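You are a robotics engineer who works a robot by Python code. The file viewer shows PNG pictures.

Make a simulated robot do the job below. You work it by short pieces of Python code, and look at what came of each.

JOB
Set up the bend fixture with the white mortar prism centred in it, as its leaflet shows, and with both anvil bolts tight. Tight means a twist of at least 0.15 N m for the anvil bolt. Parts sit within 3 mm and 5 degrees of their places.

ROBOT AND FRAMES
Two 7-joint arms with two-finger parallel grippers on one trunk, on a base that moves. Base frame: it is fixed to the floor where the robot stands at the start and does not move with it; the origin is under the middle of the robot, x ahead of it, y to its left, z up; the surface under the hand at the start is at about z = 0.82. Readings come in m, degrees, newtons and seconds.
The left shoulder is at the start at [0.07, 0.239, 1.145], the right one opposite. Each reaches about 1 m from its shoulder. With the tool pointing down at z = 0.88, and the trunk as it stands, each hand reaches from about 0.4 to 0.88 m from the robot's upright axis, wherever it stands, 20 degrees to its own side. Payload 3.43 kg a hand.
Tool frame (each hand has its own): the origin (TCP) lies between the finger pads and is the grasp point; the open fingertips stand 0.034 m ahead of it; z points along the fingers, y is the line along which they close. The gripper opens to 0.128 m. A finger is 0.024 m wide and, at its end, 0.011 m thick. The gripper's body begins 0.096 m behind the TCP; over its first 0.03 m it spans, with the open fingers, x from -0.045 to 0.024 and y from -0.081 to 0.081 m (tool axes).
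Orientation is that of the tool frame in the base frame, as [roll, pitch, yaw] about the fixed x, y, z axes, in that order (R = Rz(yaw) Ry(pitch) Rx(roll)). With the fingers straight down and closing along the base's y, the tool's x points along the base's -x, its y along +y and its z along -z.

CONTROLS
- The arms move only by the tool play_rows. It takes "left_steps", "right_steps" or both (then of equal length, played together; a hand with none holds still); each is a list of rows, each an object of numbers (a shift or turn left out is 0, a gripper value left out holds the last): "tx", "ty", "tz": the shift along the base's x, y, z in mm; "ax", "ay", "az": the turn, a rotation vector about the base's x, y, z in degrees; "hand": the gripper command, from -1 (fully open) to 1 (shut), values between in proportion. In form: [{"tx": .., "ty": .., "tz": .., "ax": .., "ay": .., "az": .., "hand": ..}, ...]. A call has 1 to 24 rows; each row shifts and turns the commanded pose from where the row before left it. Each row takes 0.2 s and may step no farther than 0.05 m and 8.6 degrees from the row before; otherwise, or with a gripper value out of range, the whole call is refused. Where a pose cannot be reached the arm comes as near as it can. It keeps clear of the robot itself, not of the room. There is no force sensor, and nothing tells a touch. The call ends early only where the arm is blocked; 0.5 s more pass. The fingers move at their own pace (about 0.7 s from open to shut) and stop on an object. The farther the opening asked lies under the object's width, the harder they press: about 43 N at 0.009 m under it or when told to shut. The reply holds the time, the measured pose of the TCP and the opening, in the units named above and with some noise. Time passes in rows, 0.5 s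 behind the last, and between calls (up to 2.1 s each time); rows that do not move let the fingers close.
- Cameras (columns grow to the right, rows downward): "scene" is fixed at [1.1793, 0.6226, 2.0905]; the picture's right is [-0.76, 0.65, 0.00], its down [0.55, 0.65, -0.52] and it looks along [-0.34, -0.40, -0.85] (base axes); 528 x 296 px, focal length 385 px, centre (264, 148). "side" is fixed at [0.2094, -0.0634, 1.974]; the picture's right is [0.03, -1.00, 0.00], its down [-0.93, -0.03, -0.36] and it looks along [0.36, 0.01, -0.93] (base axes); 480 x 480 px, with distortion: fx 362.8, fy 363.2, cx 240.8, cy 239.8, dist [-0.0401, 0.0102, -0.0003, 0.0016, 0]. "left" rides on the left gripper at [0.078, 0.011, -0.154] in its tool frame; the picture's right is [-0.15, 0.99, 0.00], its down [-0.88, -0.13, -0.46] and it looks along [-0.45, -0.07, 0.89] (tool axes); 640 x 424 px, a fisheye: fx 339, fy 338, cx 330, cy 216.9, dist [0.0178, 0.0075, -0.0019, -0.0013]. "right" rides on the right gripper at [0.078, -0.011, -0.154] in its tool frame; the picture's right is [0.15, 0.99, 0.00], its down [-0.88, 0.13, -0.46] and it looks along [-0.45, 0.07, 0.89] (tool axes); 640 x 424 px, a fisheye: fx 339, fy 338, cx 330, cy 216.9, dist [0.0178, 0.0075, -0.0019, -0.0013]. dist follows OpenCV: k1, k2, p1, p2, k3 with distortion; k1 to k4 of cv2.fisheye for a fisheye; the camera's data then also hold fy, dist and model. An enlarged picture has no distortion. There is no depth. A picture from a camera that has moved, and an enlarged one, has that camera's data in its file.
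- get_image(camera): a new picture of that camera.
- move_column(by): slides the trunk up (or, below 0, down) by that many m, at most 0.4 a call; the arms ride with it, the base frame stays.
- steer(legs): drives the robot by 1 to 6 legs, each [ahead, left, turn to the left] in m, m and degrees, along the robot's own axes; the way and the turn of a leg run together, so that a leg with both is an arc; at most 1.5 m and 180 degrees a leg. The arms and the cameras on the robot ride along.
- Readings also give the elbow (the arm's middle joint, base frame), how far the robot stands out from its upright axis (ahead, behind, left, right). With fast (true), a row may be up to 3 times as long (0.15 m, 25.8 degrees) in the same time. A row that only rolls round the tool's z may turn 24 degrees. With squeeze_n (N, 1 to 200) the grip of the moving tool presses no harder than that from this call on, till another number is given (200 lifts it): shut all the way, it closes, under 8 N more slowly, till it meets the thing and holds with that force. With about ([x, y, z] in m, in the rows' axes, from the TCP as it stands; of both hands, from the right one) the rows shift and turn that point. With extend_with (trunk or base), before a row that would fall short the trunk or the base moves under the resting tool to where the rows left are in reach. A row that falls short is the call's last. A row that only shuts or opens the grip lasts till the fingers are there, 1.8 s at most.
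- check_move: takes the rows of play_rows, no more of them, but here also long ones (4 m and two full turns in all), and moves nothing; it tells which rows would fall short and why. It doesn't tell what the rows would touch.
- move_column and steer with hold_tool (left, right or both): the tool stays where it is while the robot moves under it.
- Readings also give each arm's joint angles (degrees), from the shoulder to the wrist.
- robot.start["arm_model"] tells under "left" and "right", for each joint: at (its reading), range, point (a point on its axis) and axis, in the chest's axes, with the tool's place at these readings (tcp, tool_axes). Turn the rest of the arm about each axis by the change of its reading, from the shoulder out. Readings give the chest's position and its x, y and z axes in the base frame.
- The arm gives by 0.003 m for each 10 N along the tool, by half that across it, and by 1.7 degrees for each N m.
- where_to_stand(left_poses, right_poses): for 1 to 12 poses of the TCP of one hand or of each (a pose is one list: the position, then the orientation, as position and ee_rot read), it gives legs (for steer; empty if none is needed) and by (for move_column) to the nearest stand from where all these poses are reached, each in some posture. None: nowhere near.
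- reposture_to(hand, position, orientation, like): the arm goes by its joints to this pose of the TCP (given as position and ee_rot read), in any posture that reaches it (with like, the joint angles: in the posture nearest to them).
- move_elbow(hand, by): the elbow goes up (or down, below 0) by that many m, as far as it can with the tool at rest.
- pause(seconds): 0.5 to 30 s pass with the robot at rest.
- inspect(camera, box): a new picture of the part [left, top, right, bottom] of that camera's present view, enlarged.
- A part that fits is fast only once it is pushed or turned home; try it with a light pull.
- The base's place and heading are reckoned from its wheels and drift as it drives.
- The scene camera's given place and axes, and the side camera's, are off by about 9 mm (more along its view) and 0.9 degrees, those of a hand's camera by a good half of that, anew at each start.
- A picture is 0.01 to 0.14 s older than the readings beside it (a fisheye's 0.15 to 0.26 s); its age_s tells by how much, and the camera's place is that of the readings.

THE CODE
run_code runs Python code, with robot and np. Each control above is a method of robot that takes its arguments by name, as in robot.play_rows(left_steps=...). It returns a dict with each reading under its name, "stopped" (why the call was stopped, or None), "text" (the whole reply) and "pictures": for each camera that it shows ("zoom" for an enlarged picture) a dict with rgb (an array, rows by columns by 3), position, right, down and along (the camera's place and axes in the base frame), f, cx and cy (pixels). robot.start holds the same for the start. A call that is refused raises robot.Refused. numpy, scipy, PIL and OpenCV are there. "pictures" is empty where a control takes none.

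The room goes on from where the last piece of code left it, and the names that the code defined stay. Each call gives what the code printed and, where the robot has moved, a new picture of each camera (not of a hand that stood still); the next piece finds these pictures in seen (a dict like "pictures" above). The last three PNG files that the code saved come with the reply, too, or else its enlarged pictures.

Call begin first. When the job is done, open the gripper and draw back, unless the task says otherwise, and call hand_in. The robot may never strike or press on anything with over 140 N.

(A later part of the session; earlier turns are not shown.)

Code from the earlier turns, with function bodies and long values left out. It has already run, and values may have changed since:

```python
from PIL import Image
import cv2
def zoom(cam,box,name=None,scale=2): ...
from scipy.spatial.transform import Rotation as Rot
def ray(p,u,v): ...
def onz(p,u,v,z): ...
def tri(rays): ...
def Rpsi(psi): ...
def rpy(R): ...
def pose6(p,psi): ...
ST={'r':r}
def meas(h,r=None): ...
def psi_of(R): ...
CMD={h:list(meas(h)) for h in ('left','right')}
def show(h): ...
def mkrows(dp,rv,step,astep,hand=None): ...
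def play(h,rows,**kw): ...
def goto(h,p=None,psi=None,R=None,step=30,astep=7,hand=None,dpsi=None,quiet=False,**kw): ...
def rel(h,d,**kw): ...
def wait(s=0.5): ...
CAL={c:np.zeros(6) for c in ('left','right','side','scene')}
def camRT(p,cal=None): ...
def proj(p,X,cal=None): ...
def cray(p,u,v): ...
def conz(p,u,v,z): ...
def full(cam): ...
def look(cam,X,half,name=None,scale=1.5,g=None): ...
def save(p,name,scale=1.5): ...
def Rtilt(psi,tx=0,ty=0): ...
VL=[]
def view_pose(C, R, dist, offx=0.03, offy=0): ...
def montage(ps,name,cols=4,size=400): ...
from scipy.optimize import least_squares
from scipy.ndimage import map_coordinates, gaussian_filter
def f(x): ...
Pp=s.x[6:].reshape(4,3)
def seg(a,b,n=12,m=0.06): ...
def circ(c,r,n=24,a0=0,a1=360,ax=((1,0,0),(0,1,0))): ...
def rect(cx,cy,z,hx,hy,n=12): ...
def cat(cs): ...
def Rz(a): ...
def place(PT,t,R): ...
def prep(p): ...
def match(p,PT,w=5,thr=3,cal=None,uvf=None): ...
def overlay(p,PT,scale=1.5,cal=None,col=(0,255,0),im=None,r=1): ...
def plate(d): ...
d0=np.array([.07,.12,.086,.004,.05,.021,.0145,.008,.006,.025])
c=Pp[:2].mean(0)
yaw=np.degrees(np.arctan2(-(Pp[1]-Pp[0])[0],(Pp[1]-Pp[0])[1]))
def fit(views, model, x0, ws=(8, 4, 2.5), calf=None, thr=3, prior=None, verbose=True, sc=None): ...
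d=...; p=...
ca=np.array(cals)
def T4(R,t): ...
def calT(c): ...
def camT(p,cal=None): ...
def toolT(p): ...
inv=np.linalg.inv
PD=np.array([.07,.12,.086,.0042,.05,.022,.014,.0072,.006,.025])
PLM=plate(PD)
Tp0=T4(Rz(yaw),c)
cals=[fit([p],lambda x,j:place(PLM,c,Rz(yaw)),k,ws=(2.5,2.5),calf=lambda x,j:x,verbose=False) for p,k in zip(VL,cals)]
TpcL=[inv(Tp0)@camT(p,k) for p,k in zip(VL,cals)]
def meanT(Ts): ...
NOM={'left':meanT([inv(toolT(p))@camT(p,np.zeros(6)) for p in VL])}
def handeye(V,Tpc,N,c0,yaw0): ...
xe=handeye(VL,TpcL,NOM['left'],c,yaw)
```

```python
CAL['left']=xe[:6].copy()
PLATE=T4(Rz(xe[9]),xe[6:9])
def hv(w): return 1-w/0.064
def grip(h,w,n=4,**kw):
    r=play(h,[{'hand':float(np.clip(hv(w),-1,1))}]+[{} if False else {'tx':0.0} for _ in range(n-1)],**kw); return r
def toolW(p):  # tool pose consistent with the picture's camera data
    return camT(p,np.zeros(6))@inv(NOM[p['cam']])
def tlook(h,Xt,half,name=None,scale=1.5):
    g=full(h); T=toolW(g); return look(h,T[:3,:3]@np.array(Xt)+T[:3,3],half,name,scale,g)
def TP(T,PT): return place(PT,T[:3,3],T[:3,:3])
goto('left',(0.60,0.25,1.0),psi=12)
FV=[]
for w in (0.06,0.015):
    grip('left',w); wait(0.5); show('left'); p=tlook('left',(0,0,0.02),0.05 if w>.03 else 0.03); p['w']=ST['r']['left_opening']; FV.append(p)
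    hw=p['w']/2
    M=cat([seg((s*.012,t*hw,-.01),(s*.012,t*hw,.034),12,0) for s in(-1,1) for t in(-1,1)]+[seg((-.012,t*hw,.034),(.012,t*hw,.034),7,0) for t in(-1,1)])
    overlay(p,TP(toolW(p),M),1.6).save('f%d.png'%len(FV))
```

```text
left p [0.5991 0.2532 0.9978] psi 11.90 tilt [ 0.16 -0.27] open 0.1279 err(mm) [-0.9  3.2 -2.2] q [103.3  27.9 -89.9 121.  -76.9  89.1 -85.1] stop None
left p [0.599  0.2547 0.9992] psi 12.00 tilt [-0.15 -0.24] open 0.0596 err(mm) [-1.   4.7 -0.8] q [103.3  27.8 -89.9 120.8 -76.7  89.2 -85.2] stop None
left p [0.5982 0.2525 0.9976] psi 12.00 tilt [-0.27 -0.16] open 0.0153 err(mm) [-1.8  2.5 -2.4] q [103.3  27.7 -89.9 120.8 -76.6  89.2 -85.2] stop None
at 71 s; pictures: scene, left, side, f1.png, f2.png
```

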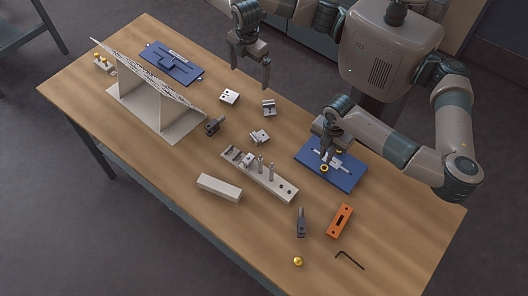

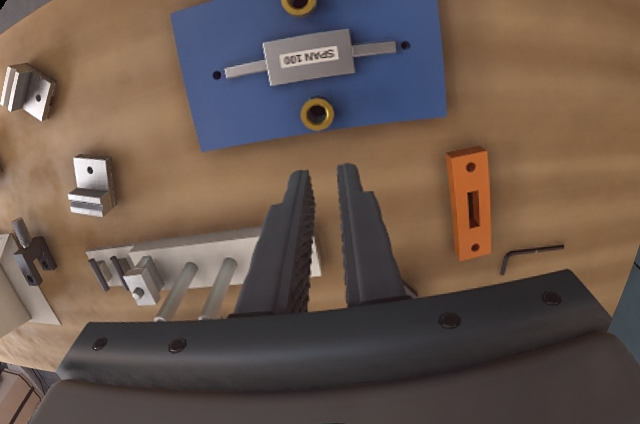

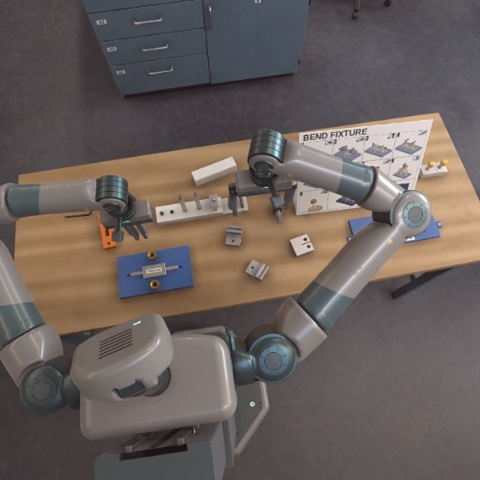

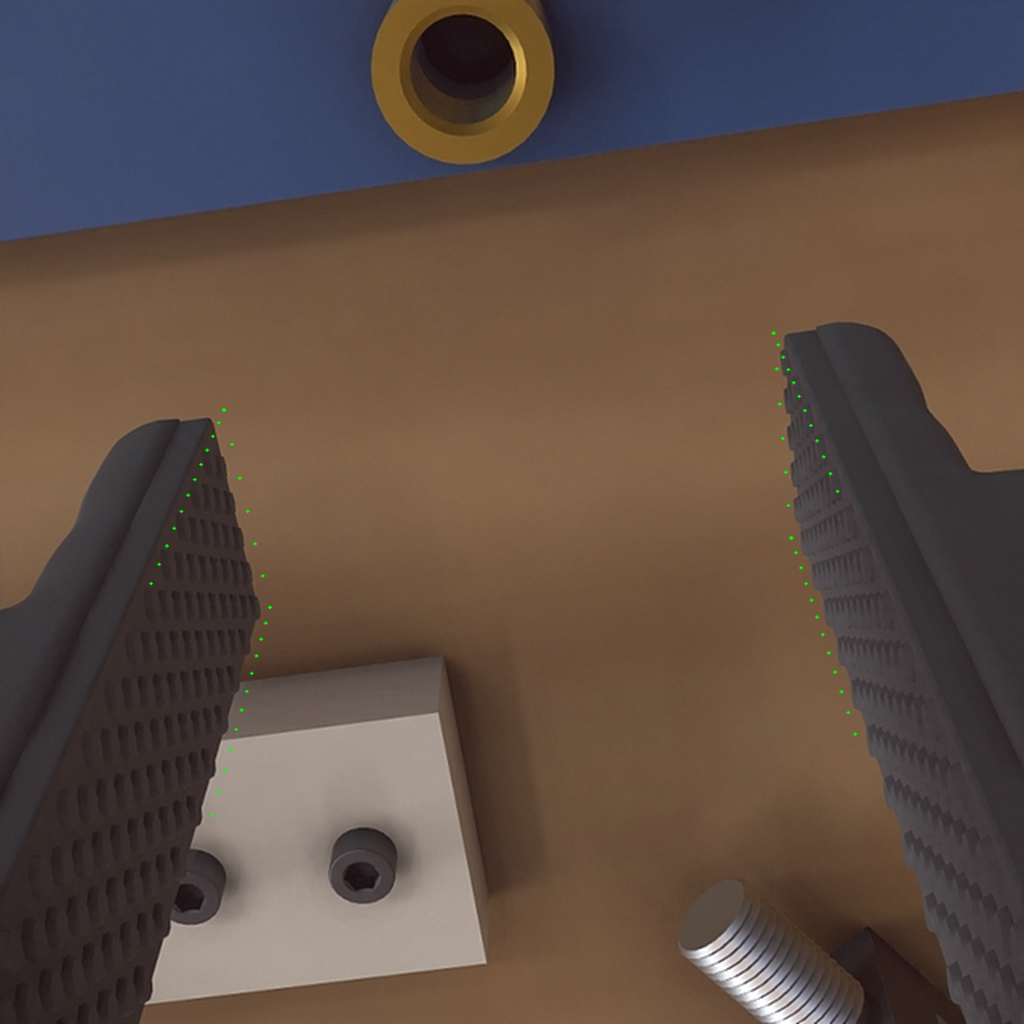

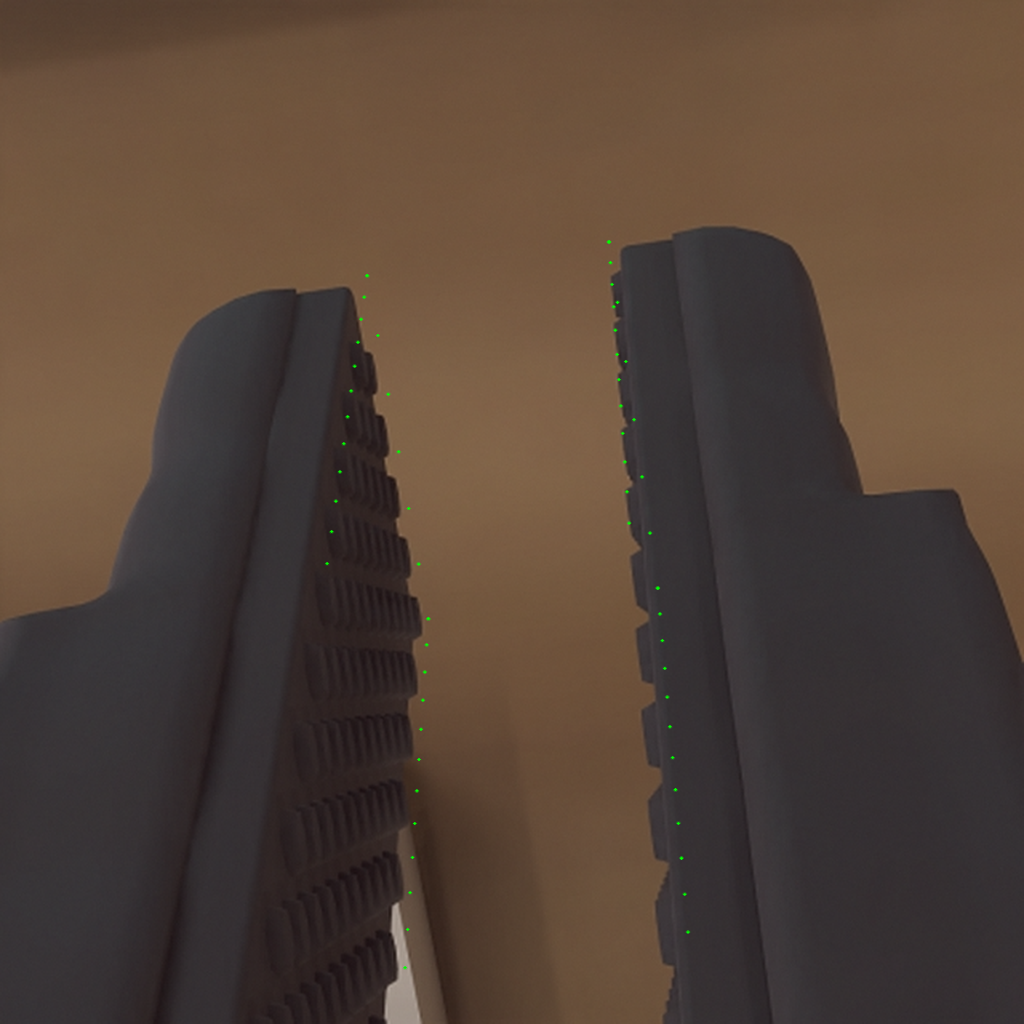

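```python
def vis_cal(p,PT=None,ws=(10,5,2.5,2.5),verbose=False):
    PT=PT if PT is not None else TP(PLATE,PLM)
    k0=CAL[p['cam']]
    # first translation only, then full pose
    t=fit([p],lambda x,j:PT,k0[3:],ws=ws[:2],calf=lambda x,j:np.r_[k0[:3],x],verbose=False,prior=lambda x:(x-k0[3:])*100)
    return fit([p],lambda x,j:PT,np.r_[k0[:3],t],ws=ws[2:],calf=lambda x,j:x,verbose=verbose,prior=lambda x:np.r_[np.degrees(x[:3]-k0[:3])*3,(x[3:]-k0[3:])*100])
def vis_tool(p,k): return camT(p,k)@inv(calT(CAL[p['cam']]))@inv(NOM[p['cam']])
grip('left',0.128)
goto('left',(0.53,0.232,0.96),psi=12)
def rep(tag):
    p=look('left',PLATE[:3,3],0.13); k=vis_cal(p); T=vis_tool(p,k)
    print(tag,'vis-cmd',((T[:3,3]-CMD['left'][0])*1000).round(2),'read-cmd',((meas('left')[0]-CMD['left'][0])*1000).round(2),'cam-cmd',((toolW(p)[:3,3]-CMD['left'][0])*1000).round(2),'psi %.2f'%psi_of(T[:3,:3]),np.degrees(T[:2,2]).round(2),ST['r']['chest position'])
rep('move'); wait(); rep('wait'); wait(2); rep('wait')
for i in range(4):
    rel('left',(0,0,0),quiet=True); rep('zero'); wait(); rep('wait')
for i in range(4):
    rel('left',(1,0,0),quiet=True); wait(); rep('+1x ')
for i in range(4):
    rel('left',(0,0,-3),quiet=True); wait(); rep('-3z ')
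```

```text
left p [0.5301 0.2369 0.9586] psi 12.00 tilt [-0.06 -0.22] open 0.1279 err(mm) [ 0.1  4.9 -1.4] q [102.   26.2 -92.5 133.2 -80.4  84.5 -71.8] stop None
move vis-cmd [ 0.96  4.18 -0.35] read-cmd [ 0.1  4.9 -1.4] cam-cmd [ 0.83  3.88 -0.53] psi 11.91 [ 0.06 -0.21] [0.1515, 0.1006, 1.1409]
wait vis-cmd [ 0.46  4.1  -0.81] read-cmd [ 0.3  5.1 -1.2] cam-cmd [ 1.06  4.05 -0.28] psi 11.88 [-0.17 -0.25] [0.1515, 0.1007, 1.1409]
wait vis-cmd [ 0.63  4.16 -0.69] read-cmd [ 0.4  5.1 -1.2] cam-cmd [ 1.07  4.08 -0.27] psi 11.89 [-0.19 -0.26] [0.1515, 0.1007, 1.1409]
zero vis-cmd [ 0.62  4.17 -0.68] read-cmd [ 0.4  5.1 -1.2] cam-cmd [ 1.07  4.07 -0.27] psi 11.89 [-0.18 -0.27] [0.1515, 0.1007, 1.1409]
wait vis-cmd [ 0.62  4.16 -0.67] read-cmd [ 0.4  5.1 -1.2] cam-cmd [ 1.08  4.07 -0.26] psi 11.89 [-0.17 -0.26] [0.1515, 0.1007, 1.1409]
zero vis-cmd [ 0.61  4.17 -0.69] read-cmd [ 0.4  5.1 -1.2] cam-cmd [ 1.07  4.08 -0.27] psi 11.89 [-0.18 -0.26] [0.1515, 0.1007, 1.1409]
wait vis-cmd [ 0.61  4.17 -0.69] read-cmd [ 0.4  5.1 -1.2] cam-cmd [ 1.07  4.07 -0.27] psi 11.89 [-0.17 -0.26] [0.1515, 0.1007, 1.1409]
zero vis-cmd [ 0.61  4.17 -0.68] read-cmd [ 0.4  5.1 -1.2] cam-cmd [ 1.07  4.07 -0.27] psi 11.89 [-0.18 -0.26] [0.1515, 0.1007, 1.1409]
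wait vis-cmd [ 0.61  4.17 -0.67] read-cmd [ 0.4  5.1 -1.2] cam-cmd [ 1.07  4.07 -0.27] psi 11.89 [-0.18 -0.26] [0.1515, 0.1007, 1.1409]
zero vis-cmd [ 0.62  4.17 -0.67] read-cmd [ 0.4  5.1 -1.2] cam-cmd [ 1.07  4.07 -0.27] psi 11.88 [-0.18 -0.26] [0.1515, 0.1007, 1.1409]
wait vis-cmd [ 0.61  4.16 -0.69] read-cmd [ 0.4  5.1 -1.2] cam-cmd [ 1.07  4.07 -0.27] psi 11.89 [-0.18 -0.26] [0.1515, 0.1007, 1.1409]
+1x  vis-cmd [-0.37  4.17 -0.68] read-cmd [-0.6  5.2 -1.2] cam-cmd [ 0.07  4.08 -0.27] psi 11.89 [-0.19 -0.26] [0.1515, 0.1007, 1.1409]
+1x  vis-cmd [-0.2   3.51 -0.42] read-cmd [ 0.1  4.6 -0.9] cam-cmd [-0.63  3.18  0.13] psi 11.90 [-0.17 -0.26] [0.1515, 0.1007, 1.1409]
+1x  vis-cmd [-0.87  3.51 -0.09] read-cmd [-0.5  4.6 -0.6] cam-cmd [-1.23  3.18  0.43] psi 11.89 [-0.16 -0.25] [0.1515, 0.1007, 1.1409]
+1x  vis-cmd [-0.71  2.96  0.19] read-cmd [-0.6  3.8  0.3] cam-cmd [-0.01  3.    0.89] psi 11.89 [-0.16 -0.26] [0.1515, 0.1007, 1.1409]
-3z  vis-cmd [-0.21  3.02 -0.01] read-cmd [-1.   4.   0.8] cam-cmd [ 1.66  3.1  -0.96] psi 11.89 [-0.14 -0.26] [0.1515, 0.1007, 1.1409]
-3z  vis-cmd [-0.64  3.05 -0.53] read-cmd [-0.2  4.9 -1. ] cam-cmd [-0.75  2.97 -1.73] psi 11.89 [-0.2  -0.28] [0.1515, 0.1007, 1.1409]
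-3z  vis-cmd [-0.38  3.08 -0.28] read-cmd [-0.8  3.5 -0.6] cam-cmd [ 0.4   2.4  -0.01] psi 11.89 [-0.15 -0.27] [0.1515, 0.1007, 1.1409]
-3z  vis-cmd [-0.66  3.19  0.26] read-cmd [-1.5  4.9  0.3] cam-cmd [0.08 2.54 0.39] psi 11.90 [-0.16 -0.28] [0.1515, 0.1007, 1.1409]
at 88 s; pictures: scene, left, side, 196_zoom.png, 200_zoom.png, 204_zoom.png
```

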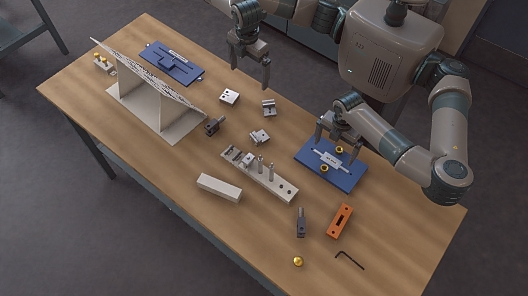

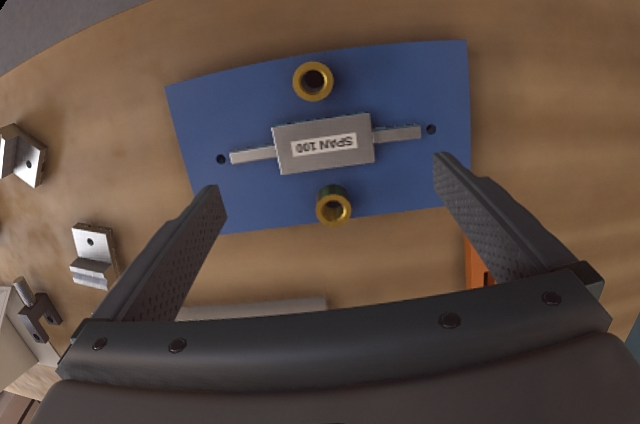

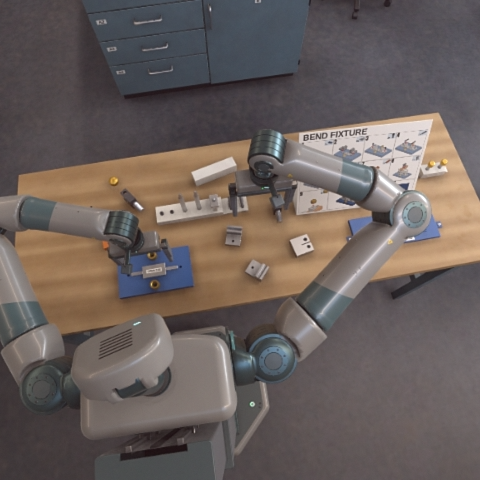

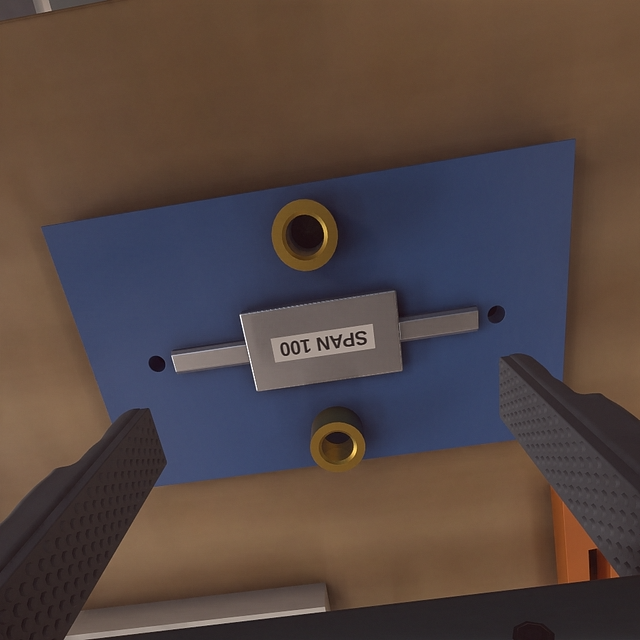

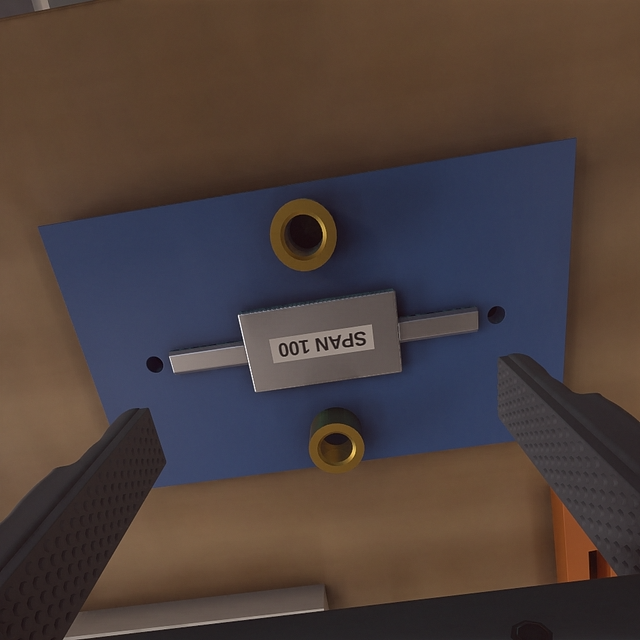

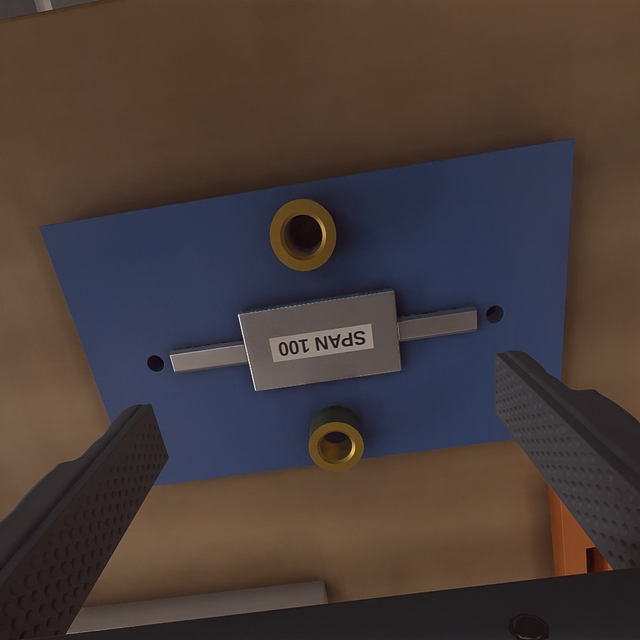

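```python
CMD['left'][0]=CMD['left'][0]+np.array([-0.6,3.1,-0.1])/1000
goto('left',(0.53,0.235,1.05)); goto('left',(0.55,0.56,1.08),psi=12)
C0=PLATE[:3,3].copy()
VR=[]; ER=[]
for psi,tx,ty,d,ox,oy in [(10,0,0,.18,.0,0.08),(10,0,0,.16,.06,0.0),(10,0,0,.14,-.01,0),(10,0,18,.17,-.02,0.05),(10,-18,0,.17,.0,0),(35,0,0,.17,.04,.05),(-35,0,0,.17,.05,-.06),(-80,0,0,.19,0.0,0),(-80,0,15,.17,0.07,0),(-80,0,0,.17,0.05,0.07),(-125,0,0,.18,.05,-.05),(-168,0,0,.17,.07,0),(-168,0,0,.17,-.01,-0.06)]:
    R=Rtilt(psi,tx,ty); tp=view_pose(C0,R,d,ox,oy); goto('right',tp,R=R); wait(1.0)
    ER.append(meas('right')[0]-CMD['right'][0])
    VR.append(look('right',C0,0.14))
NOM['right']=meanT([inv(toolT(p))@camT(p,np.zeros(6)) for p in VR]); print(NOM['right'],np.mean(ER,0))
montage([overlay(p,TP(PLATE,PLM),1) for p in VR],'a.png')
```

```text
left p [0.5302 0.2365 1.0496] psi 12.00 tilt [-0.13 -0.34] open 0.1279 err(mm) [ 0.2  1.5 -0.4] q [110.   26.9 -85.2 129.1 -67.6  89.  -75.3] stop None
left p [0.5491 0.5595 1.0785] psi 12.00 tilt [-0.13 -0.34] open 0.1279 err(mm) [-0.9 -0.5 -1.5] q [ 107.9   66.7  -83.   117.2  -72.2  107.  -124.5] stop None
right p [0.5372 0.1544 1.0242] psi 10.00 tilt [-0.08 -0.12] open 0.1279 err(mm) [-1.9   0.82  1.76] q [106.7  18.7 -85.8 126.9 -71.7  88.1 -71.4] stop None
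right p [0.5831 0.2429 1.0029] psi 10.10 tilt [-0.26 -0.25] open 0.1279 err(mm) [-1.2   0.12  0.46] q [103.8   9.  -89.  110.3 -76.1  88.3 -78.7] stop None
right p [0.5135 0.2306 0.982 ] psi 10.00 tilt [ 0.02 -0.1 ] open 0.1279 err(mm) [-1.86 -0.03 -0.44] q [104.3   6.9 -89.4 121.3 -76.9  84.7 -66.1] stop None
right p [0.5639 0.1909 1.0119] psi 10.21 tilt [-17.57  -2.89] open 0.1279 err(mm) [-2.99  1.96  1.6 ] q [ 99.3  15.6 -85.8 108.6 -61.5  91.9 -85.6] stop None
right p [0.5324 0.1819 1.0059] psi 9.74 tilt [-3.14 17.04] open 0.1279 err(mm) [-1.93  1.27  1.79] q [ 98.7  24.9 -83.2 132.6 -82.9  75.6 -70.8] stop None
right p [0.5867 0.2138 1.0143] psi 35.00 tilt [-0.33 -0.23] open 0.1279 err(mm) [ 0.05 -0.55  1.86] q [ 103.4   13.   -86.9  113.7  -75.5   90.3 -104. ] stop None
right p [0.6009 0.2516 1.0141] psi -35.20 tilt [0. 0.] open 0.1279 err(mm) [ 0.32 -1.23  1.66] q [107.7   8.5 -93.1 106.8 -73.5  84.5 -37.7] stop None
right p [0.524  0.2339 1.0343] psi -80.30 tilt [ 0.03 -0.2 ] open 0.1279 err(mm) [-1.21  1.54  1.86] q [117.2   7.7 -95.4 117.9 -66.6  76.6  16.5] stop None
right p [0.5429 0.1219 0.9908] psi -80.05 tilt [-2.75 14.57] open 0.1279 err(mm) [-1.69 -0.54  2.27] q [110.1  32.5 -97.1 136.4 -78.7  66.   12.6] stop None
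right p [0.4644 0.1699 1.0149] psi -80.30 tilt [ 0.33 -0.15] open 0.1279 err(mm) [-0.55 -1.07  2.46] q [118.5  10.8 -94.3 133.7 -68.5  72.3  28.7] stop None
right p [0.5352 0.1631 1.0244] psi -124.80 tilt [-0.47 -0.16] open 0.1279 err(mm) [-2.29  0.37  1.96] q [ 121.4   16.6 -102.3  126.2  -66.    71.    57.1] stop None
right p [0.4547 0.217  1.0153] psi -167.90 tilt [-0.1  -0.02] open 0.1279 err(mm) [-2.04 -0.81  2.86] q [ 130.4    2.5 -104.8  127.9  -61.4   57.9  109.6] stop None
right p [0.547  0.1751 1.0138] psi -167.80 tilt [-0.22  0.06] open 0.1279 err(mm) [-0.46 -0.65  1.36] q [ 127.    13.2 -110.3  123.9  -63.1   63.    95.4] stop None
[[ 0.1459 -0.8804 -0.4511  0.0775]
 [ 0.9893  0.1298  0.0666 -0.0116]
 [-0.0001 -0.456   0.89   -0.1538]
 [ 0.      0.      0.      1.    ]] [-0.0014  0.0002  0.0019]
at 128 s; pictures: scene, right, left, side, a.png
```

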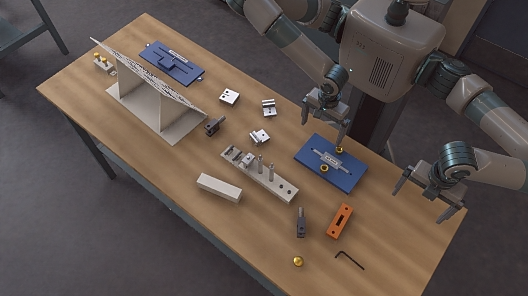

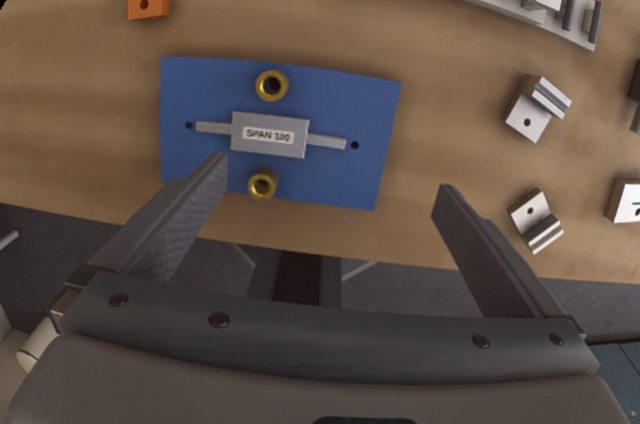

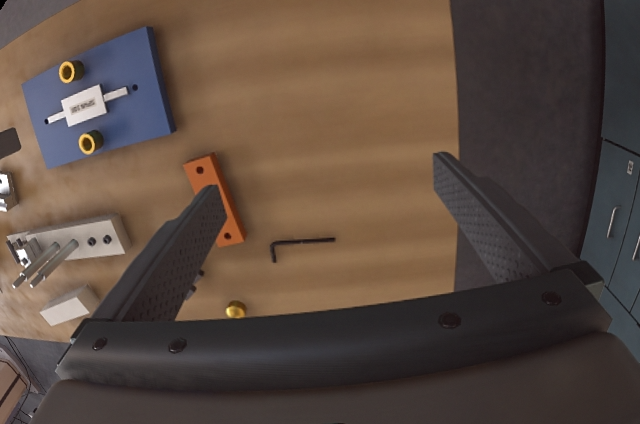

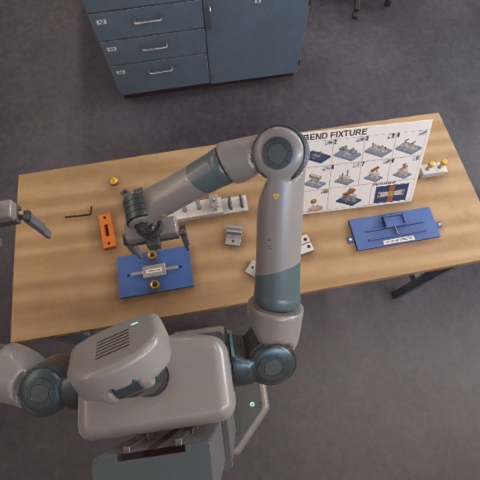

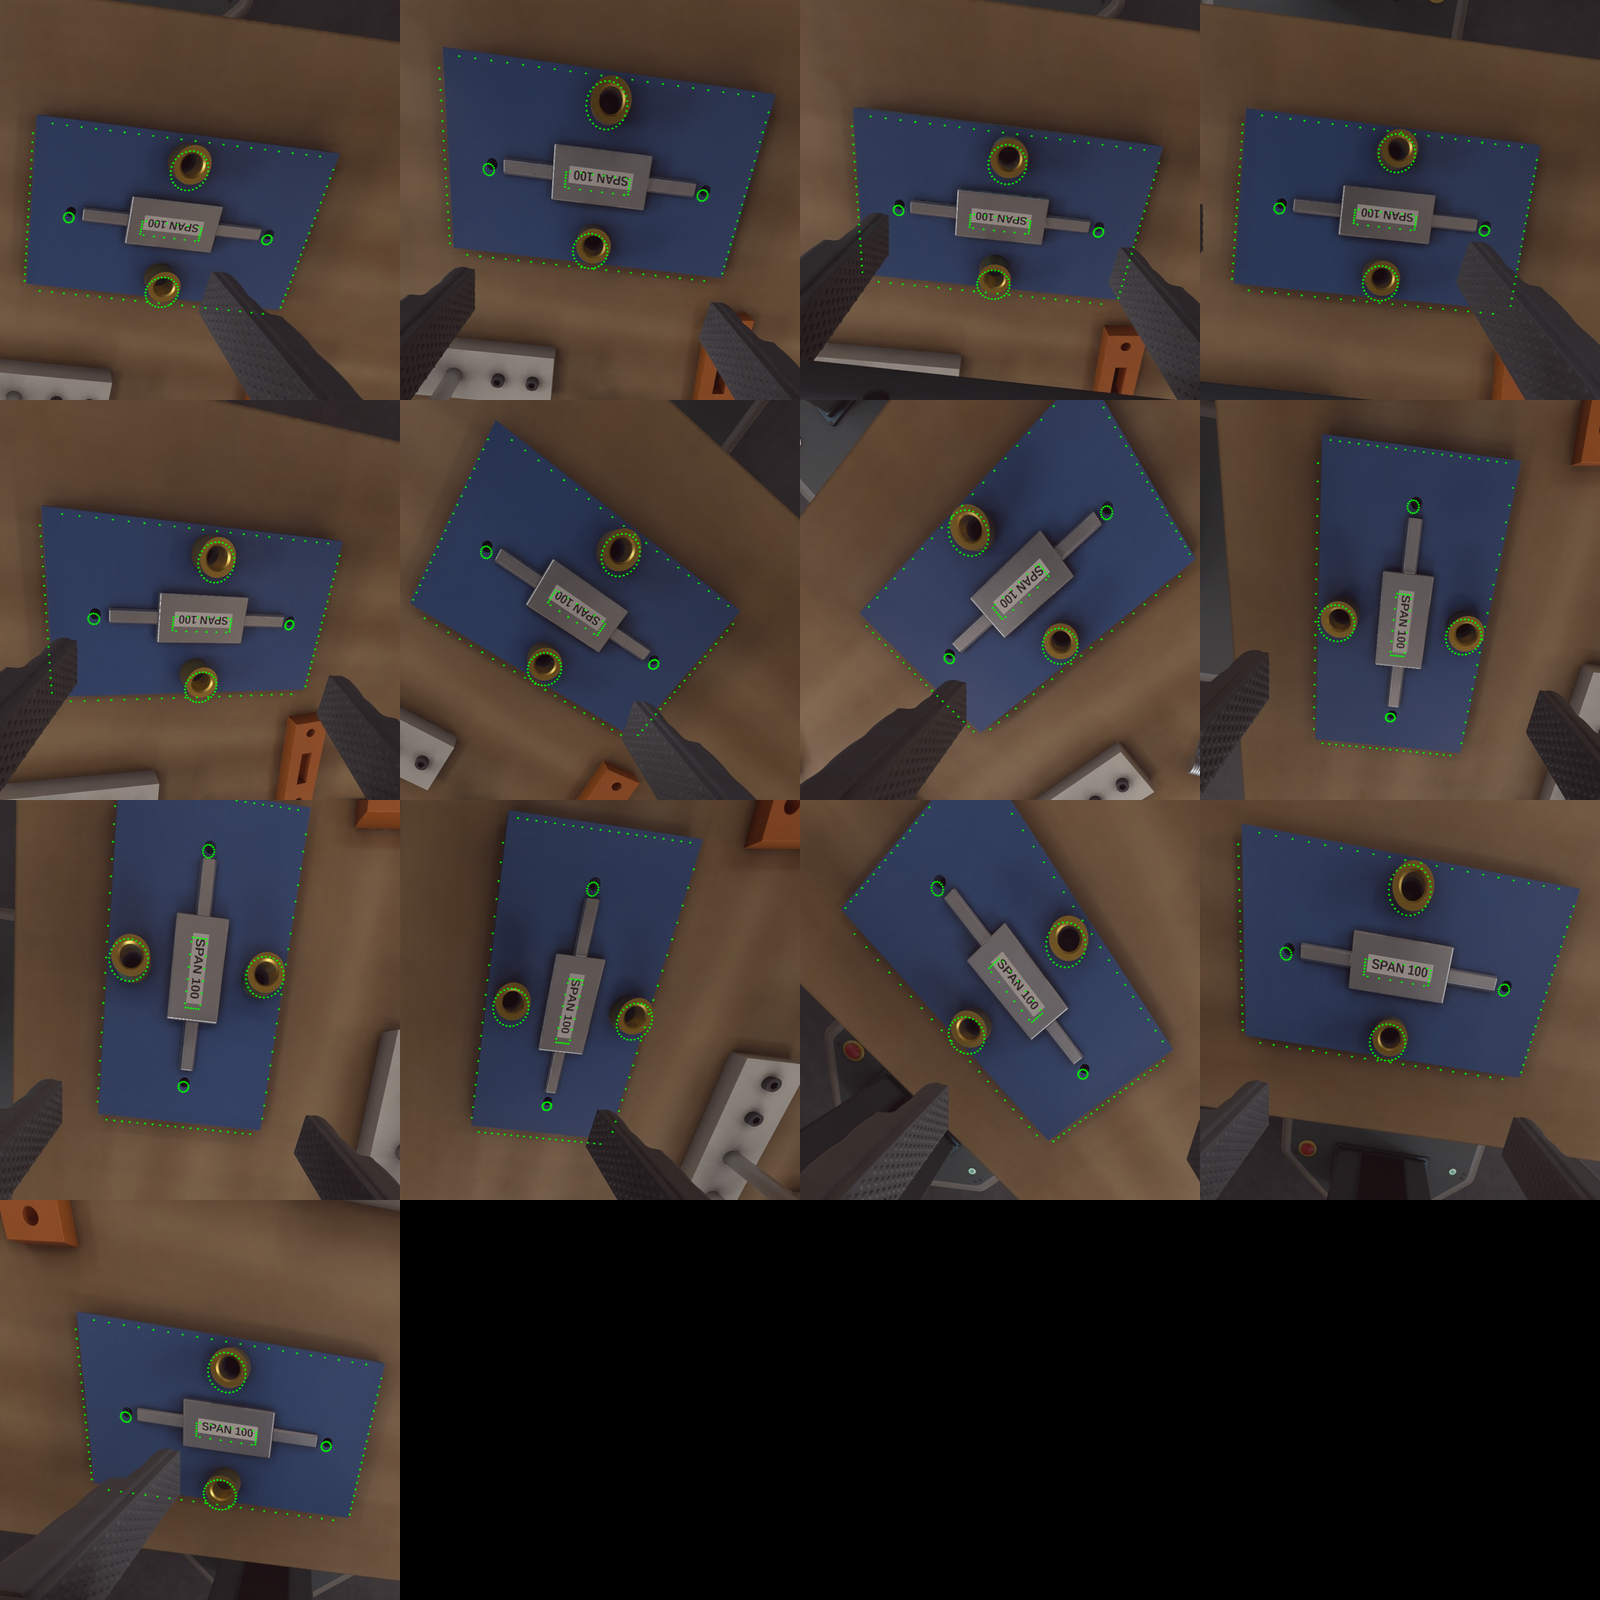

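```python
CMD['right'][0]=CMD['right'][0]+np.mean(ER,0)
PTW=TP(PLATE,PLM)
k=fit(VR,lambda x,j:PTW,np.array([0,0,0,0.001,0.003,0]),ws=(12,8,5),calf=lambda x,j:x); print(np.degrees(k[:3]),k[3:]*1000)
CAL['right']=k
kR=[fit([p],lambda x,j:PTW,k,ws=(6,3,2.5),calf=lambda x,j:x,verbose=True) for p in VR]
TpcR=[inv(PLATE)@camT(p,kk) for p,kk in zip(VR,kR)]
xr=handeye(VR,TpcR,NOM['right'],PLATE[:3,3],12)
```

```text
n 2449 med|r| 0.98 px inl 0.51
[0.0572 0.0557 0.0452] [-1.636   4.4587 -0.2588]
n 193 med|r| 0.10 px inl 0.99
n 194 med|r| 0.08 px inl 0.98
n 182 med|r| 0.10 px inl 0.93
n 191 med|r| 0.10 px inl 0.98
n 189 med|r| 0.09 px inl 1.00
n 193 med|r| 0.09 px inl 0.99
n 185 med|r| 0.09 px inl 1.00
n 196 med|r| 0.10 px inl 0.98
n 178 med|r| 0.10 px inl 1.00
n 193 med|r| 0.09 px inl 0.99
n 188 med|r| 0.07 px inl 0.99
n 196 med|r| 0.10 px inl 0.99
n 192 med|r| 0.11 px inl 0.97
cal deg [-0.3105  0.1605  0.0511] mm [-2.5931  2.3748 -0.7889] plate [ 0.5251  0.2322  0.8421 11.8366] [-0.0811 -0.0237]
sd [0.0245 0.0543 0.1031] [0.1889 0.4767 0.9345 0.1726 0.1644 1.0355] 0.11271686757018594
[[ 0.26 -0.65 -0.7   0.07 -0.11 -0.01]
 [ 0.45 -0.94  0.23 -0.07  0.02  0.02]
 [ 0.29  0.61  0.13  0.06 -0.1  -0.01]
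 [-0.09 -0.39 -0.23 -0.04  0.04 -0.03]
 [-0.8  -0.09  0.13  0.09 -0.09 -0.02]
 [-0.56  0.98 -0.47 -0.07  0.03  0.05]
 [ 0.68  0.65  0.16  0.01  0.11 -0.03]
 [-0.93  0.62 -1.37  0.04  0.    0.03]
 [ 0.57 -0.19  0.37  0.13  0.12 -0.03]
 [-0.07 -0.29  1.19 -0.07 -0.05 -0.01]
 [-0.5  -0.72  0.2  -0.02  0.04 -0.03]
 [ 0.12  0.54  0.22  0.   -0.07  0.01]
 [ 0.59 -0.15  0.14 -0.1   0.03  0.06]]
at 128 s; pictures: none, as the robot has not moved
```

```python
CAL['right']=xr[:6].copy()
PLATE=T4(Rz(11.93),(0.52515,0.2323,0.8423)); PTW=TP(PLATE,PLM)
A0=np.array([0.66,-0.025,0.84]); B0=np.array([0.542,-0.102,0.84])
VA=[];VB=[]
for pos,psi in [((0.60,-0.04,0.98),-168),((0.60,-0.04,0.98),-90),((0.58,-0.04,0.98),0)]:
    goto('right',pos,psi=psi); wait(1)
    VA.append(look('right',A0,0.05)); VB.append(look('right',B0,0.05))
montage(VA+VB,'a.png',3,520)
```

```text
right p [ 0.6012 -0.0405  0.9797] psi -167.70 tilt [-0.24  0.15] open 0.1279 err(mm) [ 1.2 -0.5 -0.3] q [ 128.5   45.8 -123.4  136.1  -73.9   69.1   77.4] stop None
right p [ 0.6007 -0.0398  0.9798] psi -90.00 tilt [0.  0.1] open 0.1279 err(mm) [ 0.7  0.2 -0.2] q [ 122.5   47.8 -116.   136.2  -75.7   74.3    1.5] stop None
right p [ 0.5798 -0.0389  0.9808] psi 0.00 tilt [-0.1 -0.2] open 0.1279 err(mm) [-0.2  1.1  0.8] q [ 117.5   49.2 -108.1  139.2  -75.9   79.1  -84.3] stop None
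at 140 s; pictures: scene, right, side, a.png
```

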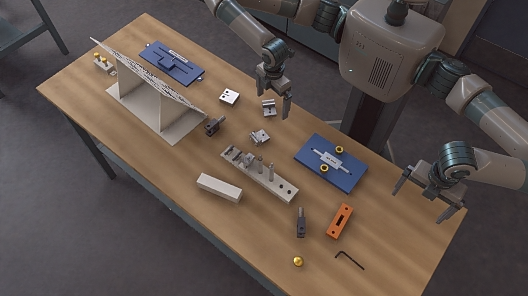

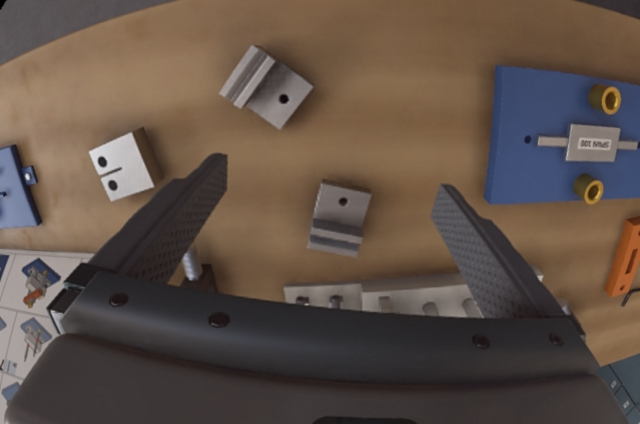

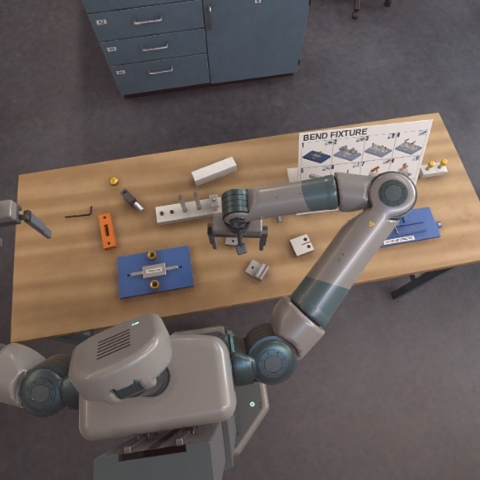

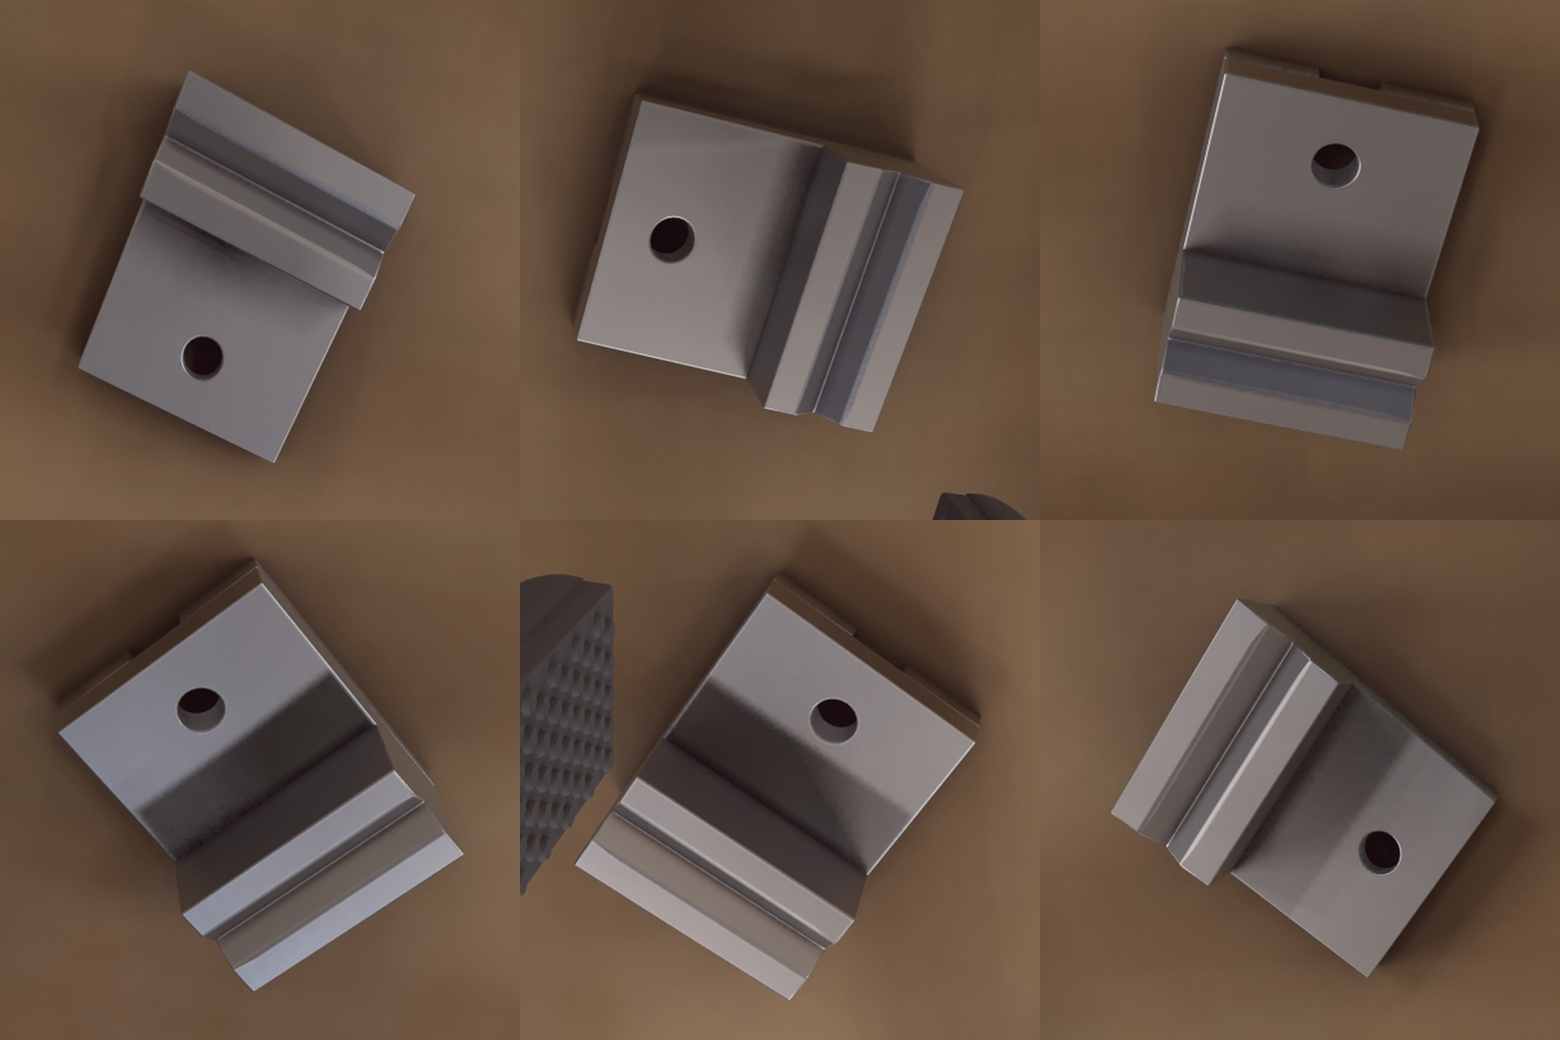

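```python
def mtri(views,uvs,size):
    rs=[cray(p,(u%size+.5)*640/size-.5,(v%size+.5)*640/size-.5) for p,uv in zip(views,uvs) if uv is not None for u,v in [uv]]
    X,e=tri(rs); return X,np.round(np.array(e)*1000,1)
ptsA=dict(hole=[(203,357),(672,239),(1336,165)],to1=[(415,195),(872,432),(1154,401)],to2=[(189,71),(963,190),(1403,449)],f1=[(274,462),(577,340),(1226,74)],f2=[(79,368),(641,99),(1478,127)],ti1=[(361,309),(765,408),(1178,298)],ti2=[(140,196),(847,162),(1433,349)],v1=[(383,252),(814,413),(1168,338)],v2=[(166,136),(897,171),(1417,385)])
XA={}
for n,uv in ptsA.items():
    XA[n],e=mtri(VA,uv,520); print(n,XA[n],e)
ptsB=dict(hole=[(201,709),(834,720),(1380,852)],to1=[(463,854),(576,863),(1238,599)],to2=[(254,991),(790,999),(1111,813)],f1=[(261,583),(768,592),(1496,800)],f2=[(59,733),(974,743),(1368,976)])
XB={}
for n,uv in ptsB.items():
    XB[n],e=mtri(VB,uv,520); print(n,XB[n],e)
for X in(XA,XB):
    dd=(X['to1']+X['to2']-X['f1']-X['f2'])/2; yw=np.degrees(np.arctan2(dd[1],dd[0])); print('yaw',yw)
    for n in X: print(n,(Rz(-yw)@(X[n]-X['hole'])*1000).round(1))
```

```text
hole [ 0.6413 -0.0202  0.8347] [0.9 0.8 0.6]
to1 [ 0.6867 -0.0489  0.8554] [1.  0.6 0.7]
to2 [0.6907 0.0007 0.8553] [0.9 0.7 0.6]
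f1 [ 0.6256 -0.0438  0.8353] [1.1 0.8 0.6]
f2 [0.6293 0.0055 0.8346] [0.8 0.7 0.8]
ti1 [ 0.6637 -0.0472  0.8549] [0.9 0.6 0.7]
ti2 [0.6673 0.0024 0.8553] [1.  0.7 0.8]
v1 [ 0.6751 -0.0478  0.8508] [1.1 0.7 0.7]
v2 [0.679  0.0016 0.8499] [0.8 0.8 0.5]
hole [ 0.5499 -0.0882  0.8351] [1.1 0.8 0.7]
to1 [ 0.507  -0.1452  0.8056] [26.3 17.2 16.2]
to2 [ 0.5439 -0.1087  0.9128] [14.7 11.  15.9]
f1 [ 0.5431 -0.0822  0.785 ] [26.7 16.8 16.5]
f2 [ 0.5687 -0.0668  0.8947] [15.2 10.6 16.2]
yaw -4.6289035815346695
hole [0. 0. 0.]
to1 [ 47.6 -24.9  20.7]
to2 [47.5 24.8 20.6]
f1 [-13.8 -24.8   0.6]
f2 [-14.   24.6  -0.1]
ti1 [ 24.5 -25.1  20.2]
ti2 [24.1 24.6 20.6]
v1 [ 36.  -24.8  16.1]
v2 [35.8 24.7 15.2]
yaw -120.156582685178
hole [0. 0. 0.]
to1 [ 70.8  -8.5 -29.5]
to2 [20.6  5.1 77.7]
f1 [ -1.8  -8.8 -50.1]
f2 [-28.    5.5  59.6]
at 140 s; pictures: none, as the robot has not moved
```

```python
def anvil(d):  # origin: hole centre on foot top; x toward raised part
    hw,x0,x1,x2,H,hr=d; xv=(x1+x2)/2
    cs=[seg((x2,-hw,H),(x2,hw,H),14),seg((x1,-hw,H),(x1,hw,H),14),seg((x0,-hw,0),(x0,hw,0),14),circ((0,0,0),hr,16)]
    for s in(-1,1): cs+=[seg((x0,s*hw,0),(x1,s*hw,0),10),seg((x1,s*hw,H),(x1+.006,s*hw,H),3,.2),seg((x2-.006,s*hw,H),(x2,s*hw,H),3,.2)]
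    return cat(cs)
AD=np.array([.025,-.014,.024,.048,.0205,.0045])
def multi(views,mfun,x0,grp,ws=(12,6,3,2.5),prior=None,sig=0.0006,thr=3):
    # views share per-group camera shifts (reading noise)
    n=len(x0); G=max(grp)+1
    calf=lambda x,i:np.r_[CAL[views[i]['cam']][:3],CAL[views[i]['cam']][3:]+x[n+3*grp[i]:n+3*grp[i]+3]]
    pr=lambda x:np.r_[x[n:]/sig*0.3,(prior(x[:n]) if prior else [])]
    x=fit(views,lambda x,i:mfun(x[:n],i),np.r_[x0,np.zeros(3*G)],ws=ws,calf=calf,prior=pr,thr=thr)
    return x[:n],[calf(x,i) for i in range(len(views))]
def mA(x,i):
    q=x[:3] if i<3 else x[3:6]
    return place(anvil(x[7:]),(q[0],q[1],x[6]),Rz(q[2]))
x,ks=multi(VA+VB,mA,np.r_[.6413,-.0202,-4.6,.5499,-.0882,-126,.835,AD],[0,1,2,0,1,2],ws=(25,15,8,4,2.5,2.5))
print(x[:7],x[7:]*1000)
montage([overlay(p,mA(x,i),1,ks[i]) for i,p in enumerate(VA+VB)],'a.png',3,520)
xAB=x
# span block and rail
def blk(d):
    bx,by,bz,rx,ry,rz=d
    return cat(rect(0,0,bz,bx,by,8)+[seg((a*rx,s*(by+.004),rz),(a*rx,s*ry,rz),8) for a in(-1,1) for s in(-1,1)]+[seg((-rx,s*ry,rz),(rx,s*ry,rz),4,.2) for s in(-1,1)])
Tl=[inv(Tp0)@camT(p,k) for p,k in zip(VL,cals)]
db=fit(VL,lambda x,i:TP(Tp0,blk(x)),[.02,.038,.007,.005,.078,.004],ws=(5,3,2,2),calf=lambda x,i:cals[i]); print(db*1000)
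```

```text
n 548 med|r| 0.22 px inl 0.97
[   0.6417   -0.0206   -4.5473    0.5503   -0.0888 -120.1233    0.8347] [ 24.9    -13.9155  24.2671  47.882   20.0572   4.6241]
n 1299 med|r| 0.19 px inl 0.95
[19.7548 37.6157  6.3882  4.4473 76.1973  4.5355]
at 140 s; pictures: a.png
```

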